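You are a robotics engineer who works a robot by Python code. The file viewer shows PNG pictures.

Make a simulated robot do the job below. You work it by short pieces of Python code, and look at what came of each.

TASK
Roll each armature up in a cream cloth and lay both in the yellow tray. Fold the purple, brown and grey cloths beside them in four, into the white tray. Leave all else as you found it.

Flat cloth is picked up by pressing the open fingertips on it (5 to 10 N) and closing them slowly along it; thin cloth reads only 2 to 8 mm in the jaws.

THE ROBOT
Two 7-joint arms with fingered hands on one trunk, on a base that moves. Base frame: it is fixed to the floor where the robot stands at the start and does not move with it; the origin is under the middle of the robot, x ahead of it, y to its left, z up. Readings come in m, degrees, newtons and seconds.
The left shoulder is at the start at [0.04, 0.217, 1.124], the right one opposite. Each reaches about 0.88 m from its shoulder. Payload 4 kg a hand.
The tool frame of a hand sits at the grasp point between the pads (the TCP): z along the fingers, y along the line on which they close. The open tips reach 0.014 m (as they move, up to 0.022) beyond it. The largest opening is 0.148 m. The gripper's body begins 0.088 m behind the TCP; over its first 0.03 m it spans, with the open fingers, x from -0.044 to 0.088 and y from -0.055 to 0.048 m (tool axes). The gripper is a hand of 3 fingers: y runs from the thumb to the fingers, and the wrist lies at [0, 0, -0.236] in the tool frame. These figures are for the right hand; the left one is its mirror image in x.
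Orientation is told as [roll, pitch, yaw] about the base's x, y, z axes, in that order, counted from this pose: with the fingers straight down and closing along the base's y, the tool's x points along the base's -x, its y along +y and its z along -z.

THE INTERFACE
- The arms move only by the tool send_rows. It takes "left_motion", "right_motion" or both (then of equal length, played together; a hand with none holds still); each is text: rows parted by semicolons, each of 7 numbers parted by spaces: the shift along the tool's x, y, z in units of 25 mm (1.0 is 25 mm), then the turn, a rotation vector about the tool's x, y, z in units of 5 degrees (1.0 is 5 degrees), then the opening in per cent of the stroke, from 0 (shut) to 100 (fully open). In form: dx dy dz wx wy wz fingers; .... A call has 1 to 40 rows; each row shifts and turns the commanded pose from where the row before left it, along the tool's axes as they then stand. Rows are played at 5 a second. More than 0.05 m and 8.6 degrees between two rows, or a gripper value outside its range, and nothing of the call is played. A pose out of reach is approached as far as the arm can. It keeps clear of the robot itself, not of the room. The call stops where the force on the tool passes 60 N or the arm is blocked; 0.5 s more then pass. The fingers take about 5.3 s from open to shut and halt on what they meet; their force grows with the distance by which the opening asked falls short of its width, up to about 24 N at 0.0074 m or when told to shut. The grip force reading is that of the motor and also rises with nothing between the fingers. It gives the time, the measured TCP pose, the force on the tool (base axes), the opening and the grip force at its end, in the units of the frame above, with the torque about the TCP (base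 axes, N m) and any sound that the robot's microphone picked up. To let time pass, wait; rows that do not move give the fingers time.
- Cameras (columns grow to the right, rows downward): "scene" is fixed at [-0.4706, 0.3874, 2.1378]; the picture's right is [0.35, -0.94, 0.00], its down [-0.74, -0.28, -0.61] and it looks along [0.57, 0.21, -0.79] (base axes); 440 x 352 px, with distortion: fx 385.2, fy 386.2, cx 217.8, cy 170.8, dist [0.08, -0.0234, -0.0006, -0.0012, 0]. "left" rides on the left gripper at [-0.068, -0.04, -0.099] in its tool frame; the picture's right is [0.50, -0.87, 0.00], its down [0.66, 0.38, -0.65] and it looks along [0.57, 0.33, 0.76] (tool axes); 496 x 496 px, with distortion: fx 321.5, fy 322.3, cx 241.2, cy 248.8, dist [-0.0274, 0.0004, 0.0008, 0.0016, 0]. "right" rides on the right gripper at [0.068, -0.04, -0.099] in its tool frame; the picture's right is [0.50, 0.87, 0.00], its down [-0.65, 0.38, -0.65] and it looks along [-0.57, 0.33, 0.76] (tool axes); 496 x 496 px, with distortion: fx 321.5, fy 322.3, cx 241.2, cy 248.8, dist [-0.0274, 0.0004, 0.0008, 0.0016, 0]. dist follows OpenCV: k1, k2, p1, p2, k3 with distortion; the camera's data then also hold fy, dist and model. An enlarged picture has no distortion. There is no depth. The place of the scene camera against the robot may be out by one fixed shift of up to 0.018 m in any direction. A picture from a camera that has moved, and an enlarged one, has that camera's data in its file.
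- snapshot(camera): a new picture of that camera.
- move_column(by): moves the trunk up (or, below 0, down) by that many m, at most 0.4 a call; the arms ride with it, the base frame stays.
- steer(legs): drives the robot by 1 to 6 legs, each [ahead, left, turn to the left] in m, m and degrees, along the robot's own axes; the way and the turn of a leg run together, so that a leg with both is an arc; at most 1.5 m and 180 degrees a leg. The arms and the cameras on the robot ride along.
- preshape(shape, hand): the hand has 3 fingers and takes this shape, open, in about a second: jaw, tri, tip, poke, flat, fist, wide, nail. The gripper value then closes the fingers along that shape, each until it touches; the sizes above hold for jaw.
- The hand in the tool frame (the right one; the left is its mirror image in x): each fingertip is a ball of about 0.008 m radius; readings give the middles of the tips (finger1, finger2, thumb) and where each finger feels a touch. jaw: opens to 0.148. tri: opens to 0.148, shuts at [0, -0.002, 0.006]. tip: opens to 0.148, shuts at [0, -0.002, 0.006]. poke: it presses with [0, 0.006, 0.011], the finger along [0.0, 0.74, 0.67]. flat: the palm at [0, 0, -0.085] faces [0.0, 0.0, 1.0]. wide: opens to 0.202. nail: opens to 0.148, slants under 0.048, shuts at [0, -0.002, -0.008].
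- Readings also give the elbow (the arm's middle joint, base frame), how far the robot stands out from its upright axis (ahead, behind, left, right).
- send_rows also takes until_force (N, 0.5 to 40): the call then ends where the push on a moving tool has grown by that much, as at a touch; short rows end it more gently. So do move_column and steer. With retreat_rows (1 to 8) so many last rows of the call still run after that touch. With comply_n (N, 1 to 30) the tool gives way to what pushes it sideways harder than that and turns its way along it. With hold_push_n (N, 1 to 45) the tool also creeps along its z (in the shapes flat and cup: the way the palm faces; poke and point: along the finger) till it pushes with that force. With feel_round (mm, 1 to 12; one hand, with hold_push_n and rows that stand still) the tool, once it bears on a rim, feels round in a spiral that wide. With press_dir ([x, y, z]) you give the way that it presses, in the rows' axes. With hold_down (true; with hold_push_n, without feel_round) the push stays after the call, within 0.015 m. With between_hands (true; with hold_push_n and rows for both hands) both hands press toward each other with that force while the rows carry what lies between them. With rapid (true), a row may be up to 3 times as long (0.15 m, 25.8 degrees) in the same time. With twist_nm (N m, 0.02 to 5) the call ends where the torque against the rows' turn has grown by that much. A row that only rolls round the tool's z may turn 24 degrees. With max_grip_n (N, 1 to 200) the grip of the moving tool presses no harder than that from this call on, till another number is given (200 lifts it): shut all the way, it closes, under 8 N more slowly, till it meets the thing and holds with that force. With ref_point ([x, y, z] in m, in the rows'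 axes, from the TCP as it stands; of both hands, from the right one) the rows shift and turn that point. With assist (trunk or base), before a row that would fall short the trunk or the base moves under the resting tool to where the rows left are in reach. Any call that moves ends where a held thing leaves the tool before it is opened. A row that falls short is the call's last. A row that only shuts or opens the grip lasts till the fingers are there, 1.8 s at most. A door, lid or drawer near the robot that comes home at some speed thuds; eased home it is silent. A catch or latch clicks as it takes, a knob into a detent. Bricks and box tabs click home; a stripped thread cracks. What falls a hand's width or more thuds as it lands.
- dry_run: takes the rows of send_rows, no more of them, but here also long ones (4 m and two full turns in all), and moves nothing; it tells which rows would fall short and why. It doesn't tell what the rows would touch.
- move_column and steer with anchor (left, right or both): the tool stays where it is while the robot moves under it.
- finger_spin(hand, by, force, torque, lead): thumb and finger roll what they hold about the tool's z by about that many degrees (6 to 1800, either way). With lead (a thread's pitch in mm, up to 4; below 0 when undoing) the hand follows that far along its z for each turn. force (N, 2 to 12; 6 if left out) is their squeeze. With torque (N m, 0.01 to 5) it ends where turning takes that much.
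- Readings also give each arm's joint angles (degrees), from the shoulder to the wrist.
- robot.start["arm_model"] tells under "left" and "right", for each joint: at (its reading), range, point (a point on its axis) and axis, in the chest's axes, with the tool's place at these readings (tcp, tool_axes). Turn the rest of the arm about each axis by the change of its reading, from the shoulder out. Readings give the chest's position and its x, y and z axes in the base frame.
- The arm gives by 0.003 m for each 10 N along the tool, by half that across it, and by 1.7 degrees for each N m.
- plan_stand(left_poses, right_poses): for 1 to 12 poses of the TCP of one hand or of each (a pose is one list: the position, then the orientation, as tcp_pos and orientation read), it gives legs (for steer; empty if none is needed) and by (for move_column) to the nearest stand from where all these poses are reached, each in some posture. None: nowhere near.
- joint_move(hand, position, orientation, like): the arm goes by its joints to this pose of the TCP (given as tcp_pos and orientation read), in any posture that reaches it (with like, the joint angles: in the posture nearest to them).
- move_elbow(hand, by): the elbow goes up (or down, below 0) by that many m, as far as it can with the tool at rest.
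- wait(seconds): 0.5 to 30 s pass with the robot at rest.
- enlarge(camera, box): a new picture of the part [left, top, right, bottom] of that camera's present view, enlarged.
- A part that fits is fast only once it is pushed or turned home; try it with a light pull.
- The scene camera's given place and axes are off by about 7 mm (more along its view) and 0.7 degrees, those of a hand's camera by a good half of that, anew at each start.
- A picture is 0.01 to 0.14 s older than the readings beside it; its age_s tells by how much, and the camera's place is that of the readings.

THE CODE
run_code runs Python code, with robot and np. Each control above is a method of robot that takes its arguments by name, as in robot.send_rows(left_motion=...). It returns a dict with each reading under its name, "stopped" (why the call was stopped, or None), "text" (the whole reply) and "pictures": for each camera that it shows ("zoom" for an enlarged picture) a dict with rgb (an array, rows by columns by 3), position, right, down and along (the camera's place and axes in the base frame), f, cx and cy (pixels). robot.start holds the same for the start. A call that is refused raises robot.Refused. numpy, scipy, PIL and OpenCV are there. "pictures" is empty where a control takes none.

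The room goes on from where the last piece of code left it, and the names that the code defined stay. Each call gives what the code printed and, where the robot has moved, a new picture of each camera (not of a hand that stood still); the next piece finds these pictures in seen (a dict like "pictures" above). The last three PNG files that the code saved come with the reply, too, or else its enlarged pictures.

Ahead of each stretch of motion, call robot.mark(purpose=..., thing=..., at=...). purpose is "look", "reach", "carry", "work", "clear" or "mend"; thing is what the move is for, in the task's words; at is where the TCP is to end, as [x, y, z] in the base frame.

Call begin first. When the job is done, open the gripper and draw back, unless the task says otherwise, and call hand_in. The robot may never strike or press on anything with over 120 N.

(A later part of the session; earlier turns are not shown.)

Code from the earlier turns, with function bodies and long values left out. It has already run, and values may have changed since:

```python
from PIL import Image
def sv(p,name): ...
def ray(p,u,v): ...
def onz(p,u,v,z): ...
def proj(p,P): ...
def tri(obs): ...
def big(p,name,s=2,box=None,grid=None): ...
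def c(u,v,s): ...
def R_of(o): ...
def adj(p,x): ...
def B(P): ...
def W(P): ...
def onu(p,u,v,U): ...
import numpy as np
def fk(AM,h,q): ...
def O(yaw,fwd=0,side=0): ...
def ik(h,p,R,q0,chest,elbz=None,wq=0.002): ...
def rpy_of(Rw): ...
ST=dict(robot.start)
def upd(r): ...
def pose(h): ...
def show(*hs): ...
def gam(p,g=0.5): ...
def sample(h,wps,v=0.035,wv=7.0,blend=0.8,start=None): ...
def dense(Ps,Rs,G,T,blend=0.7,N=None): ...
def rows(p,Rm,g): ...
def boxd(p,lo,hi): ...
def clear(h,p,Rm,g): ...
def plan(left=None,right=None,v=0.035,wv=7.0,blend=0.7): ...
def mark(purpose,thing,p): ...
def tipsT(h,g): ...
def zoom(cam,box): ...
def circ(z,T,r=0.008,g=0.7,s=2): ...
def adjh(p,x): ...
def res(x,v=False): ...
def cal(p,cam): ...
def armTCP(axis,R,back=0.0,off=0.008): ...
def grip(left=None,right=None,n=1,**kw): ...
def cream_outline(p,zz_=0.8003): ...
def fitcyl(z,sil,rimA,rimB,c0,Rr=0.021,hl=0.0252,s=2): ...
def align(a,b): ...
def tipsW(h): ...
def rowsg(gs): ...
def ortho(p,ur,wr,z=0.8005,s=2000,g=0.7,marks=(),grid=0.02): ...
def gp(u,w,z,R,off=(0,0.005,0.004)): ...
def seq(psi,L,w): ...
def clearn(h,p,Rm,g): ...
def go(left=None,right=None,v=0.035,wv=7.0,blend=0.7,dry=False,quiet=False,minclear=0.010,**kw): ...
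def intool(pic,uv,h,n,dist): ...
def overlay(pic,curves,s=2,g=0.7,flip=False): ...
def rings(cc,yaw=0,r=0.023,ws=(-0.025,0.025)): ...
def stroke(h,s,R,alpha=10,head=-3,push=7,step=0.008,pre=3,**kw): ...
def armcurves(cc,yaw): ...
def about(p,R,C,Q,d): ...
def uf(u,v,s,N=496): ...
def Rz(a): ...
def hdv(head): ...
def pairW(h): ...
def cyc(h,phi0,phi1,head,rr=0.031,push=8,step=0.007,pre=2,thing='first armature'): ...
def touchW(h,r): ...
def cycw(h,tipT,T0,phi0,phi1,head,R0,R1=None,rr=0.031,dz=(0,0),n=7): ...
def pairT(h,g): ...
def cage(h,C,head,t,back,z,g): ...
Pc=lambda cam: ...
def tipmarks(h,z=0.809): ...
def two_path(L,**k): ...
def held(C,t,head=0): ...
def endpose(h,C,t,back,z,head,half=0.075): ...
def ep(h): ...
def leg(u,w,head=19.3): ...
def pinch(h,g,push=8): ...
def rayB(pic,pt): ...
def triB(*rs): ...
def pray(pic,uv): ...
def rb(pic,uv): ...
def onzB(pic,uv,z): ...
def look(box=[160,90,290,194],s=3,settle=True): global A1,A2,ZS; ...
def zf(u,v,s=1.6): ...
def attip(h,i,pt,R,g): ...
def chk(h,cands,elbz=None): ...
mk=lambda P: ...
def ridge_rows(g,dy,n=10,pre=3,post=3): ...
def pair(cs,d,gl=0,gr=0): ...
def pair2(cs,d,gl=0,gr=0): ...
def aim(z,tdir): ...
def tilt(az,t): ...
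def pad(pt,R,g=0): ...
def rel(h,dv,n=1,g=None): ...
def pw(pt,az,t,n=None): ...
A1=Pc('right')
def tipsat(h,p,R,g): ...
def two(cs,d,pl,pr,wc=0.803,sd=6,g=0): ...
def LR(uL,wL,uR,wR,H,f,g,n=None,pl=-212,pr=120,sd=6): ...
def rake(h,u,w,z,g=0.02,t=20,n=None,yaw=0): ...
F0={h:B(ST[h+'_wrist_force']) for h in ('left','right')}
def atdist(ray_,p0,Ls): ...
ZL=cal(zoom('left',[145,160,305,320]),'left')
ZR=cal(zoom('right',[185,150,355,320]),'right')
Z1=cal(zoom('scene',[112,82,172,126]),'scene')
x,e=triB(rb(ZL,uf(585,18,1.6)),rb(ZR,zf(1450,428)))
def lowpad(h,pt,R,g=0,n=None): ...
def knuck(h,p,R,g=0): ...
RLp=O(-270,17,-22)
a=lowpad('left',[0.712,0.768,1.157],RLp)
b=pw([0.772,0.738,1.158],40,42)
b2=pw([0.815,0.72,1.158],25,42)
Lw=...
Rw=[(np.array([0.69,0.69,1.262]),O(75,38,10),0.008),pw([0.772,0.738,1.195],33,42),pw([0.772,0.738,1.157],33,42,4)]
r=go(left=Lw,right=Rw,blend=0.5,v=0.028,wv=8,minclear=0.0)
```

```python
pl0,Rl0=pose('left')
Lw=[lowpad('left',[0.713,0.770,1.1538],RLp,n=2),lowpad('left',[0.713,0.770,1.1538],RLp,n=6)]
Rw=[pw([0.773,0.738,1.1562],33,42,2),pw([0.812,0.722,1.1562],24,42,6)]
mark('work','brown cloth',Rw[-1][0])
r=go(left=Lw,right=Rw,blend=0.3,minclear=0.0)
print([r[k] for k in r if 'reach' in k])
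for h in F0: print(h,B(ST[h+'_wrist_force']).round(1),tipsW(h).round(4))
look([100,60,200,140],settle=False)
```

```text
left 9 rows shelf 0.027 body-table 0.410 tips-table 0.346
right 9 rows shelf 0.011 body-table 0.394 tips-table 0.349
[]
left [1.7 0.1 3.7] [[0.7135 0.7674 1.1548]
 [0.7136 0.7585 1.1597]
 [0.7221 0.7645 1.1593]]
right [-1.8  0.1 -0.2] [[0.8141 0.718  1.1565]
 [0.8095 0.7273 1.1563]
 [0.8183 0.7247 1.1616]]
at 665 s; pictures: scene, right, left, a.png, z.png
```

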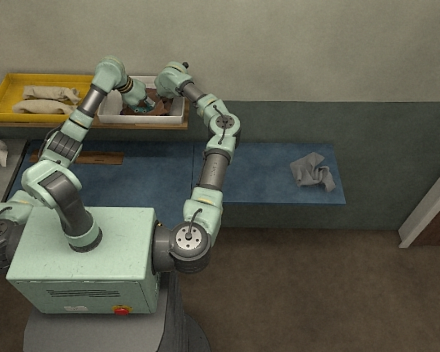

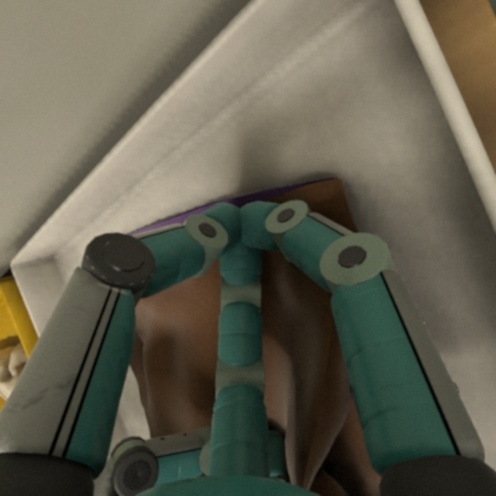

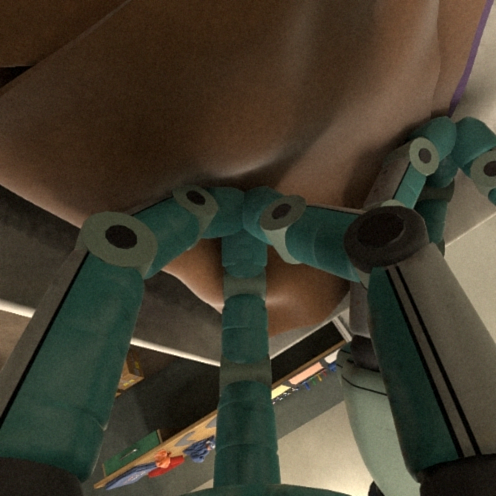

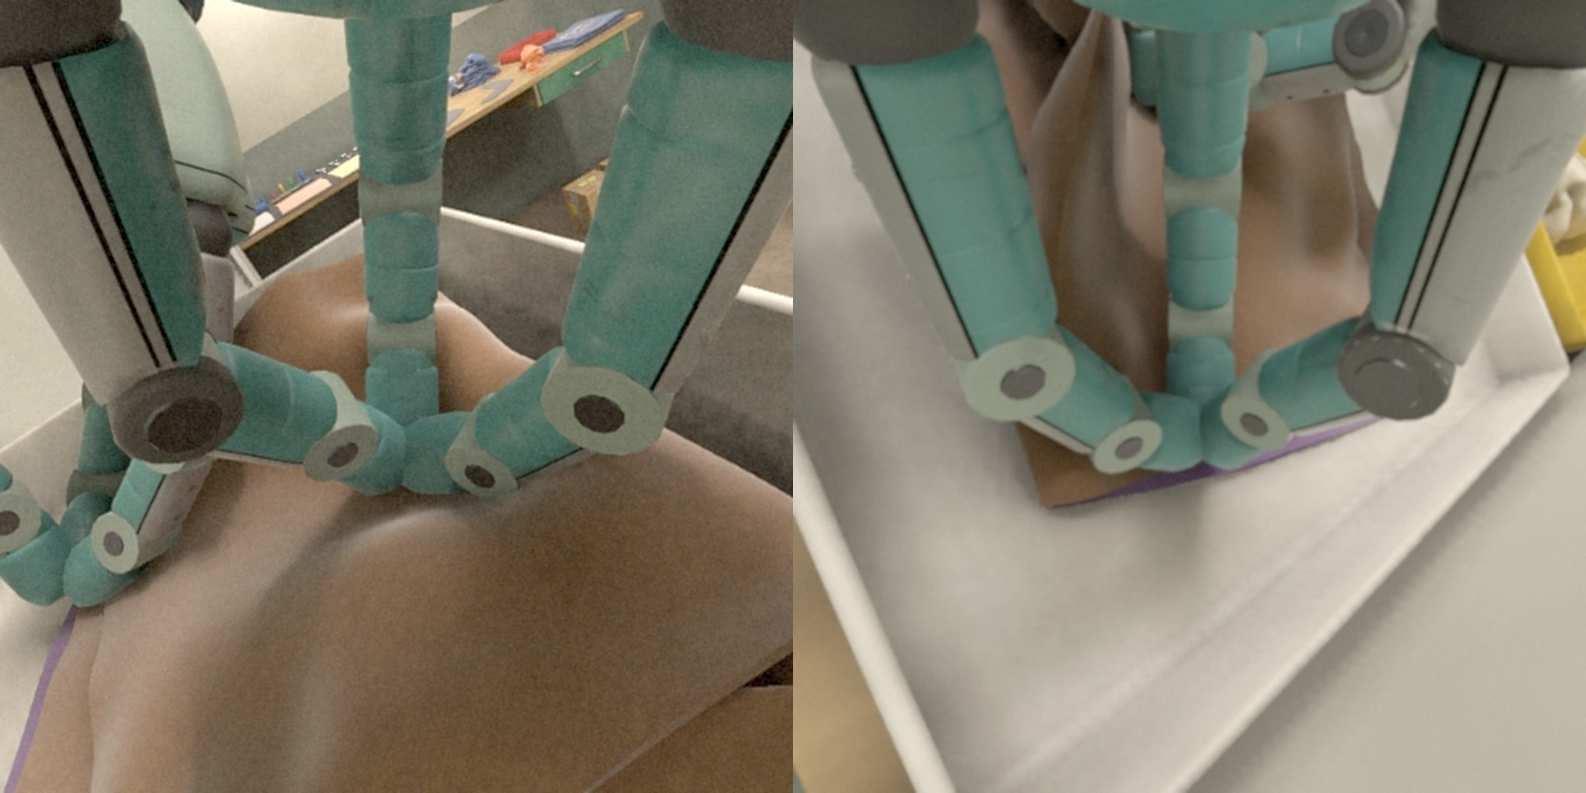

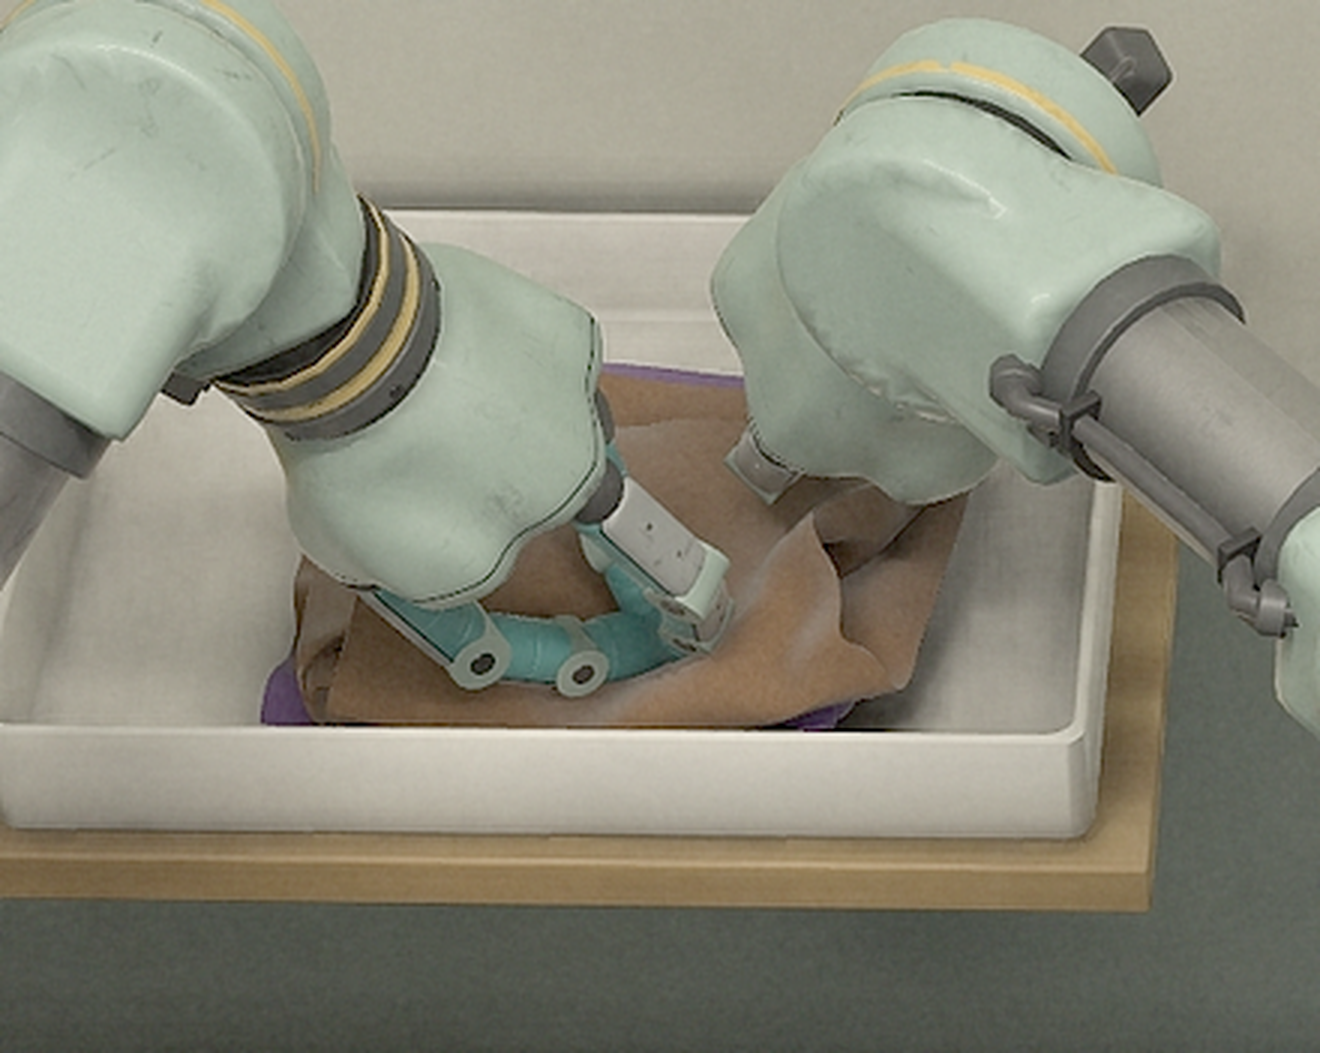

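```python
Lw=[lowpad('left',[0.712,0.775,1.19],RLp,n=2),lowpad('left',[0.695,0.835,1.235],O(-262,22,-20),n=4)]
Rw=[pw([0.806,0.720,1.19],24,42,2),pw([0.73,0.70,1.245],20,32,4)]
mark('clear','brown cloth',Rw[-1][0])
r=go(left=Lw,right=Rw,blend=0.5,minclear=0.0)
print([r[k] for k in r if 'reach' in k])
look([100,60,200,140],settle=False)
```

```text
left 8 rows shelf 0.027 body-table 0.411 tips-table 0.346
right 8 rows shelf 0.011 body-table 0.394 tips-table 0.349
[]
at 667 s; pictures: scene, right, left, a.png, z.png
```

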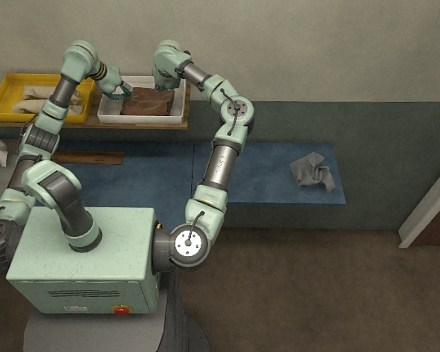

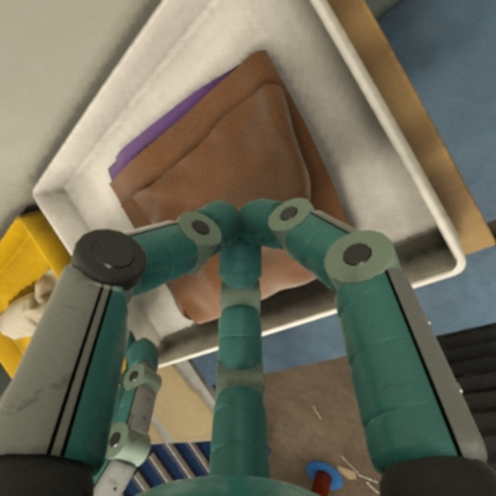

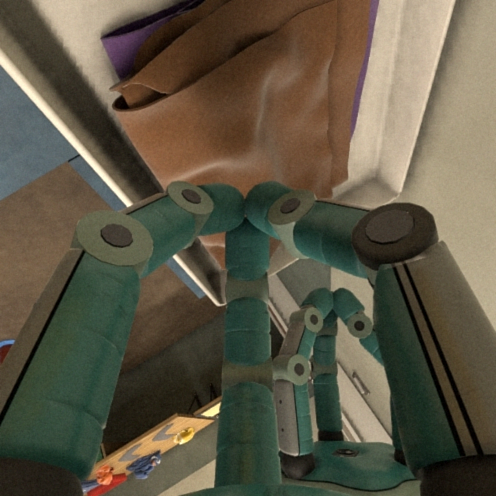

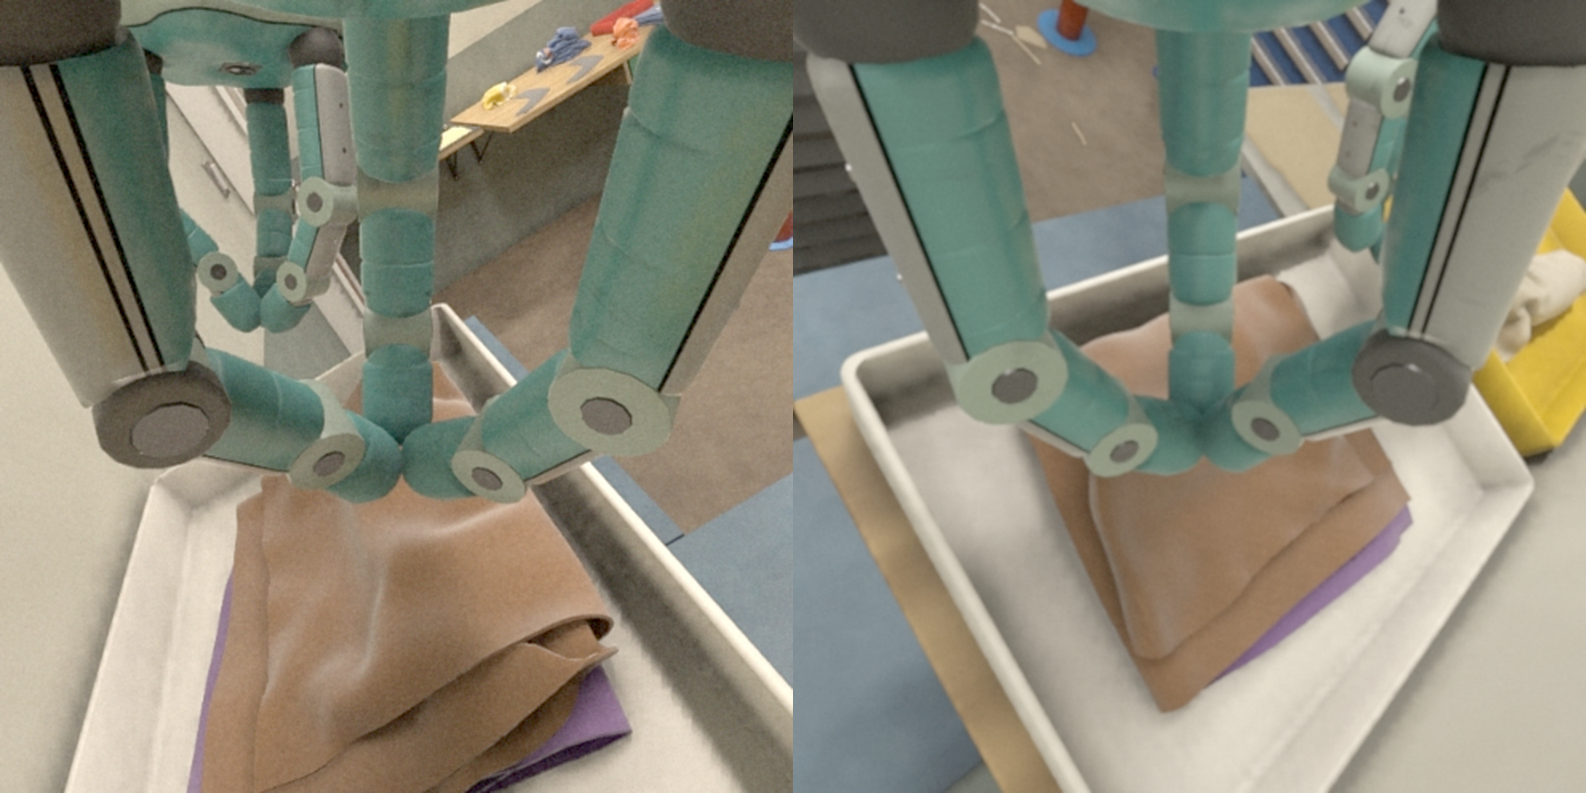

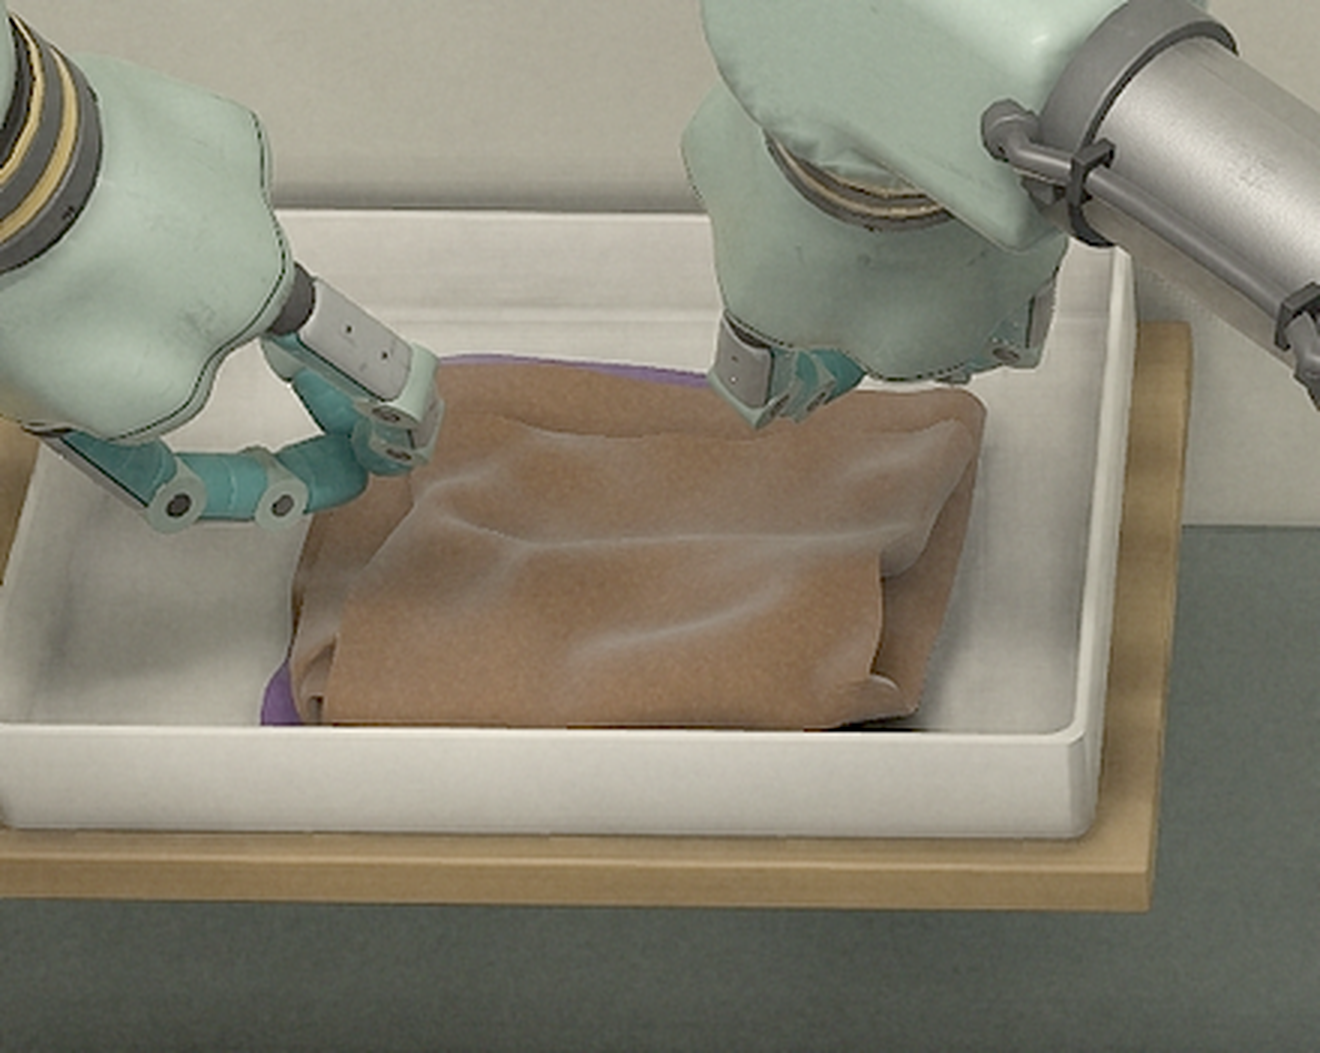

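```python
Lw=[lowpad('left',[0.710,0.825,1.195],O(-270,17,-10),n=3),lowpad('left',[0.710,0.825,1.155],O(-270,17,-10),n=5)]
Rw=[pw([0.712,0.714,1.21],8,20,3),pw([0.716,0.714,1.156],6,20,5)]
chk('left',[x[:2] for x in Lw]); chk('right',[x[:2] for x in Rw]); print(knuck('left',*Lw[-1][:2]),knuck('right',*Rw[-1][:2]))
mark('work','brown cloth',Rw[-1][0])
r=go(left=Lw,right=Rw,blend=0.5,minclear=0.0)
print([r[k] for k in r if 'reach' in k])
for h in F0: print(h,B(ST[h+'_wrist_force']).round(1),tipsW(h).round(4))
look([100,60,200,140],settle=False)
```

```text
left [0.712 0.819 1.203] q [  82.    1.  -39.   58.   95. -133.  -91.] err 0.000 elb [0.44 0.99 1.28]
left [0.712 0.819 1.163] q [  77.    2.  -40.   60.   91. -129.  -93.] err 0.000 elb [0.44 1.   1.25]
right [0.714 0.714 1.217] q [ 106.   13.  -98.   62.  121.  -94. -111.] err 0.000 elb [0.43 0.52 1.41]
right [0.718 0.714 1.163] q [ 102.   14. -100.   64.  115.  -88. -109.] err 0.000 elb [0.43 0.52 1.38]
[[0.681 0.788 1.197]
 [0.681 0.86  1.185]
 [0.742 0.827 1.209]] [[0.69  0.675 1.19 ]
 [0.682 0.747 1.19 ]
 [0.745 0.717 1.211]]
left 10 rows shelf 0.033 body-table 0.417 tips-table 0.348
right 10 rows shelf 0.033 body-table 0.417 tips-table 0.348
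[]
left [1.2 0.6 1.6] [[0.7108 0.8229 1.1578]
 [0.7117 0.8132 1.1593]
 [0.7193 0.8191 1.1601]]
right [-0.1 -0.2  0.4] [[0.7173 0.709  1.1574]
 [0.7157 0.7198 1.1564]
 [0.7238 0.7153 1.1608]]
at 670 s; pictures: scene, right, left, a.png, z.png
```

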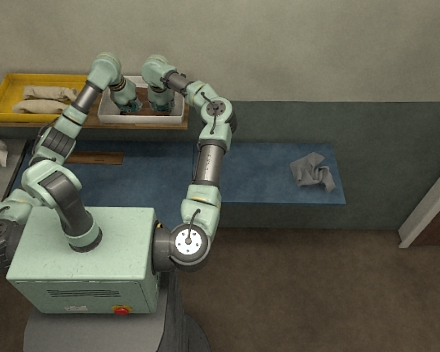

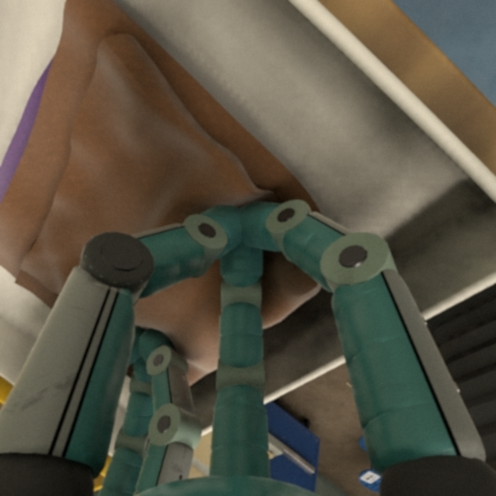

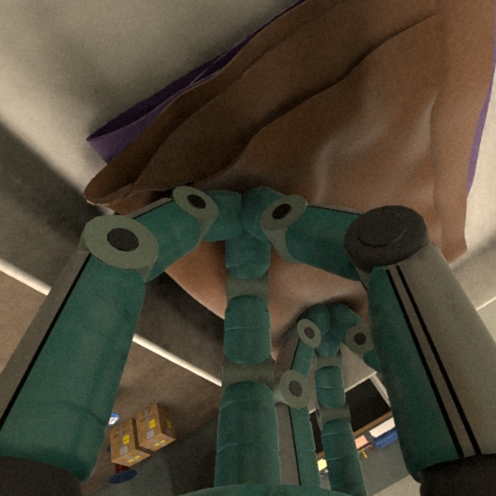

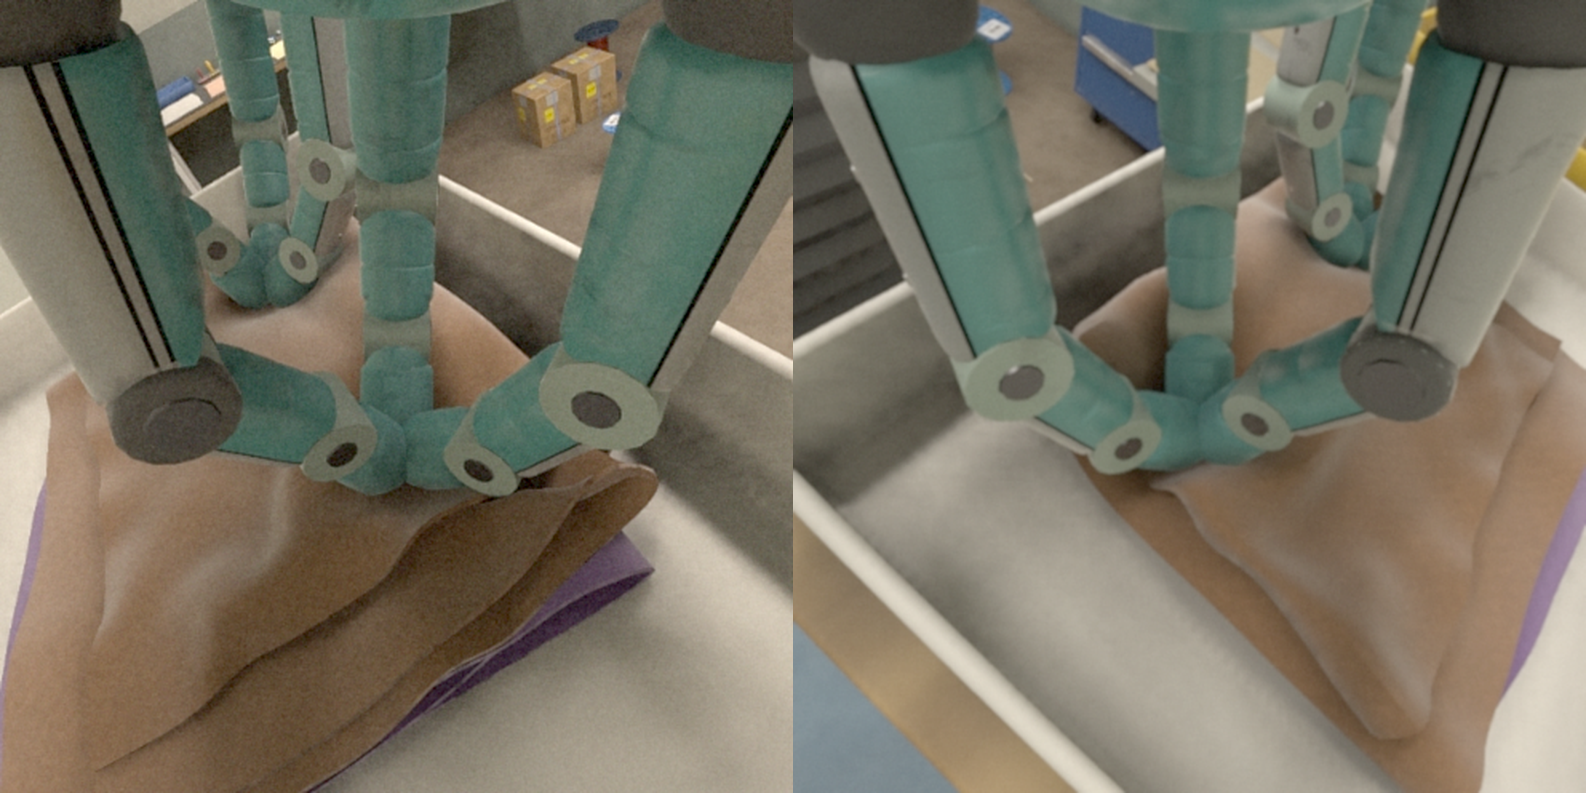

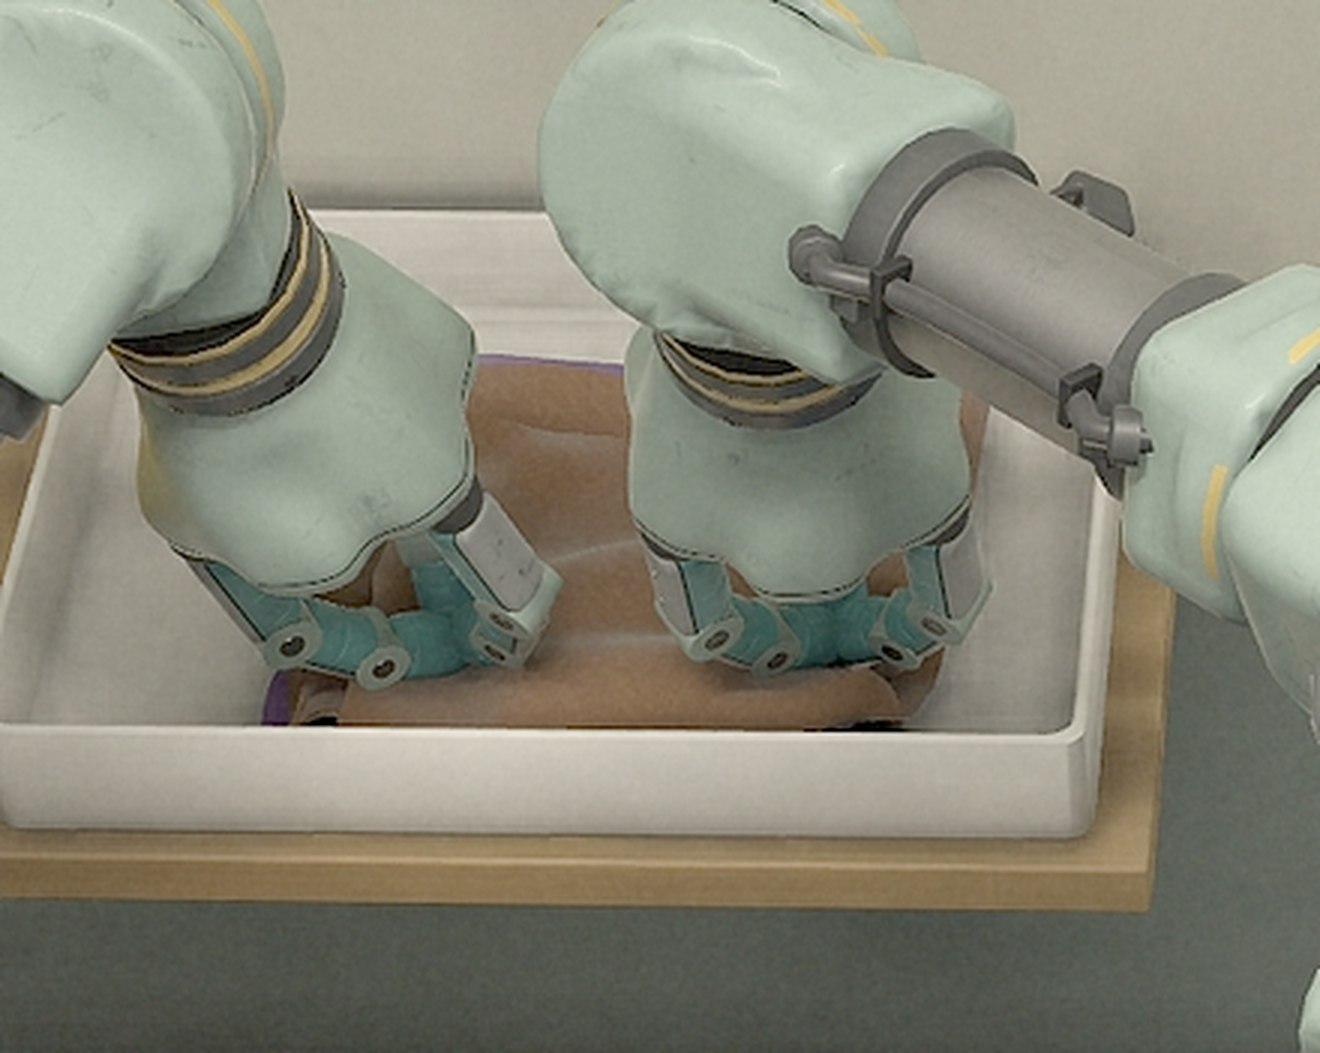

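```python
Lw=[lowpad('left',[0.710,0.828,1.20],O(-270,18,-10),n=3),([0.64,0.875,1.255],O(-255,26,-5),0.025),([0.52,0.885,1.235],O(-240,28),0.045)]
Rw=[pw([0.715,0.712,1.20],6,21,3),([0.64,0.70,1.255],O(75,25),0.025),([0.52,0.685,1.235],O(55,26),0.045)]
mark('clear','brown cloth',Rw[-1][0])
r=go(left=Lw,right=Rw,v=0.03,minclear=0.0)
print([r[k] for k in r if 'reach' in k])
mark('reach','grey cloth',[0.655,0.02,1.075])
l1=leg(0.07,0.30)
r=upd(robot.steer(legs=[l1,[0.10,-0.17,0]])); print(r['stopped'])
r=upd(robot.move_column(by=-0.16)); show()
look([100,60,200,140])
```

```text
left 13 rows shelf 0.034 body-table 0.417 tips-table 0.348
right 13 rows shelf 0.034 body-table 0.418 tips-table 0.350
[]
None
t 681.0 stopped None base [0.1664 0.1244] 19.3 chest z 1.1524
left [0.6523 0.2177 1.0753] rpy [-24.7  13.5 116.8] F [1.9 1.3 0.9] w 0.0439 g 0.1 q [  98.   28.  -72.  122.  129. -134.  -11.] elb [0.54 0.49 1.21]
right [0.6526 0.0168 1.0745] rpy [-22.1 -14.7  57.8] F [-0.1 -0.7 -1.3] w 0.0458 g 0.1 q [ 130.   29. -112.  121.  116.  -84.  -31.] elb [ 0.47 -0.24  1.36]
at 681 s; pictures: scene, right, left, a.png, z.png
```

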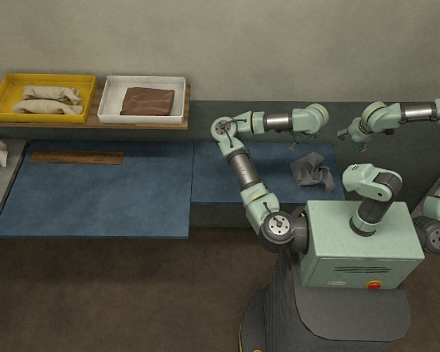

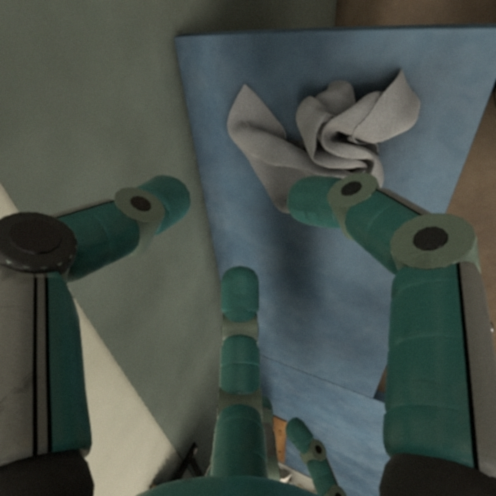

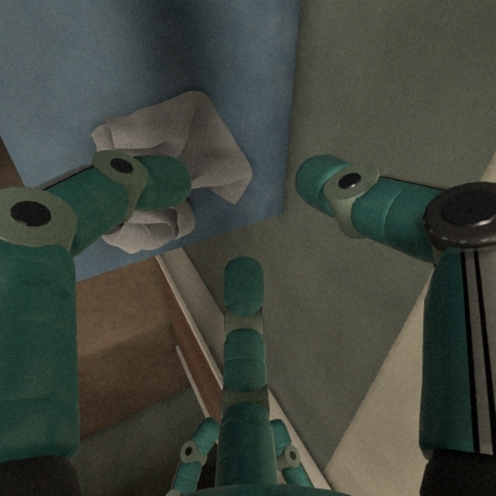

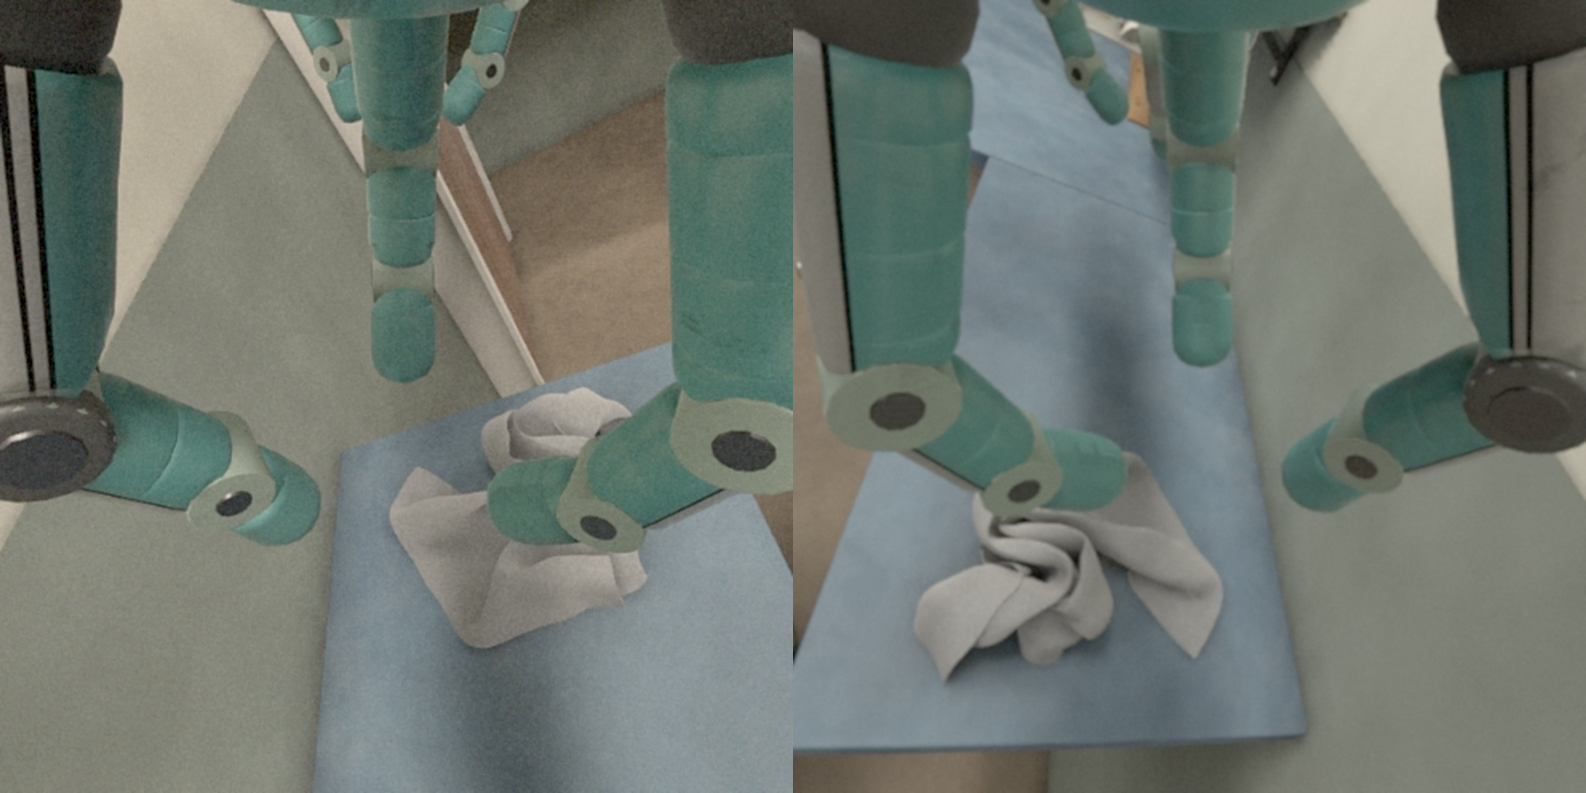

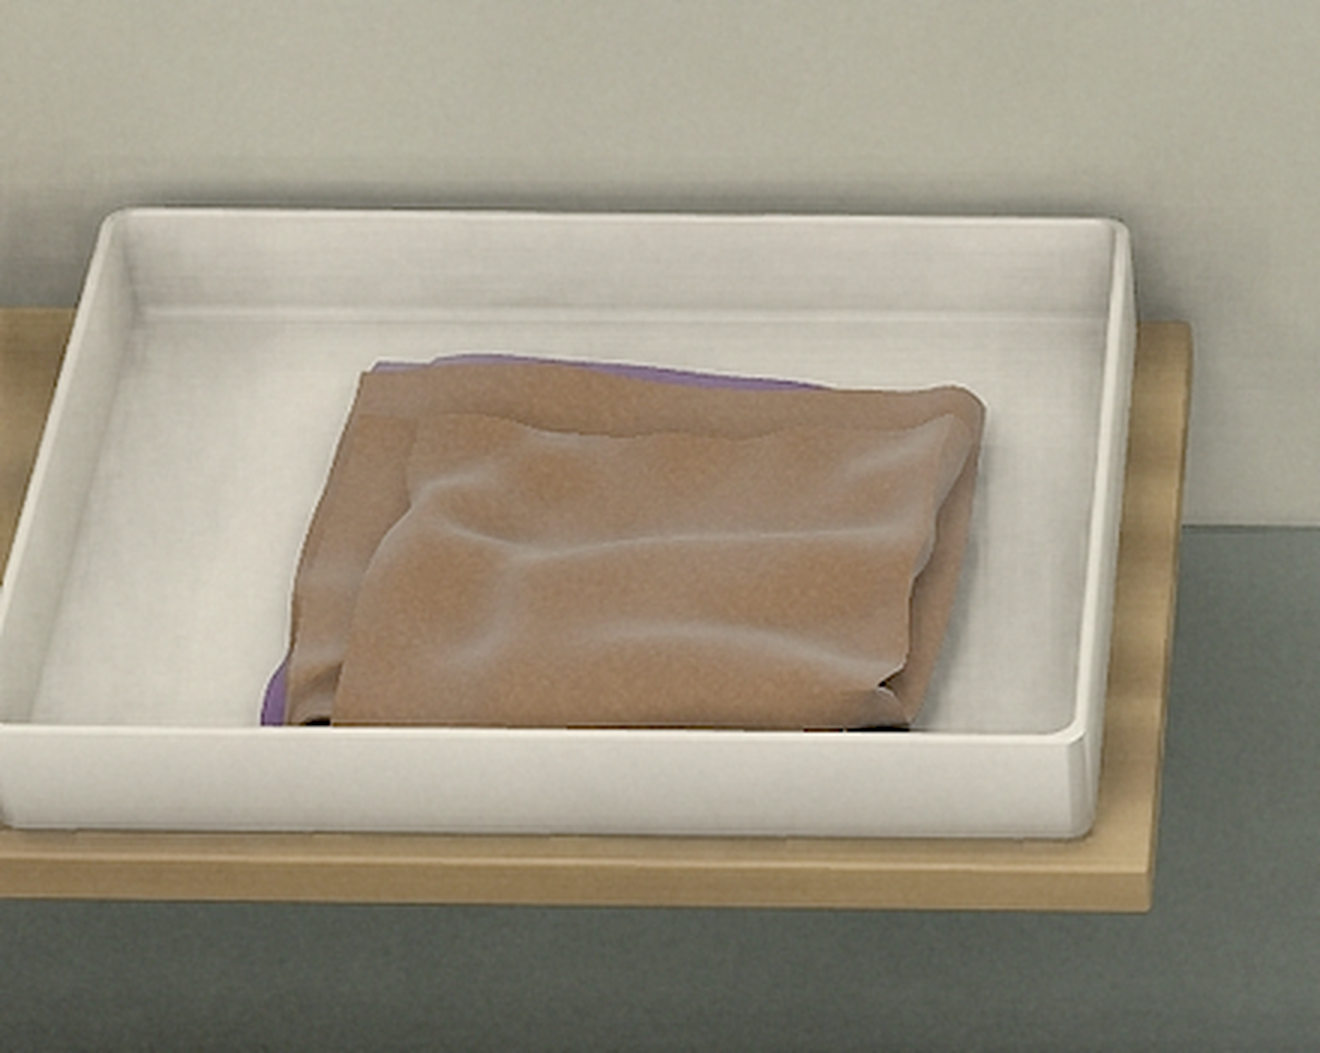

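```python
ZR=cal(zoom('right',[215,50,435,220]),'right'); ZL=cal(zoom('left',[85,80,260,260]),'left')
Image.fromarray(overlay(ZR,[],2.6,0.8)).save('a.png')
Image.fromarray(overlay(ZL,[],2.2,0.55)).save('z.png')
ZR2=cal(zoom('right',[285,60,425,200]),'right')
Image.fromarray(overlay(ZR2,[],2.4,0.9)).save('o.png')
```

```text
at 681 s; pictures: a.png, z.png, o.png
```

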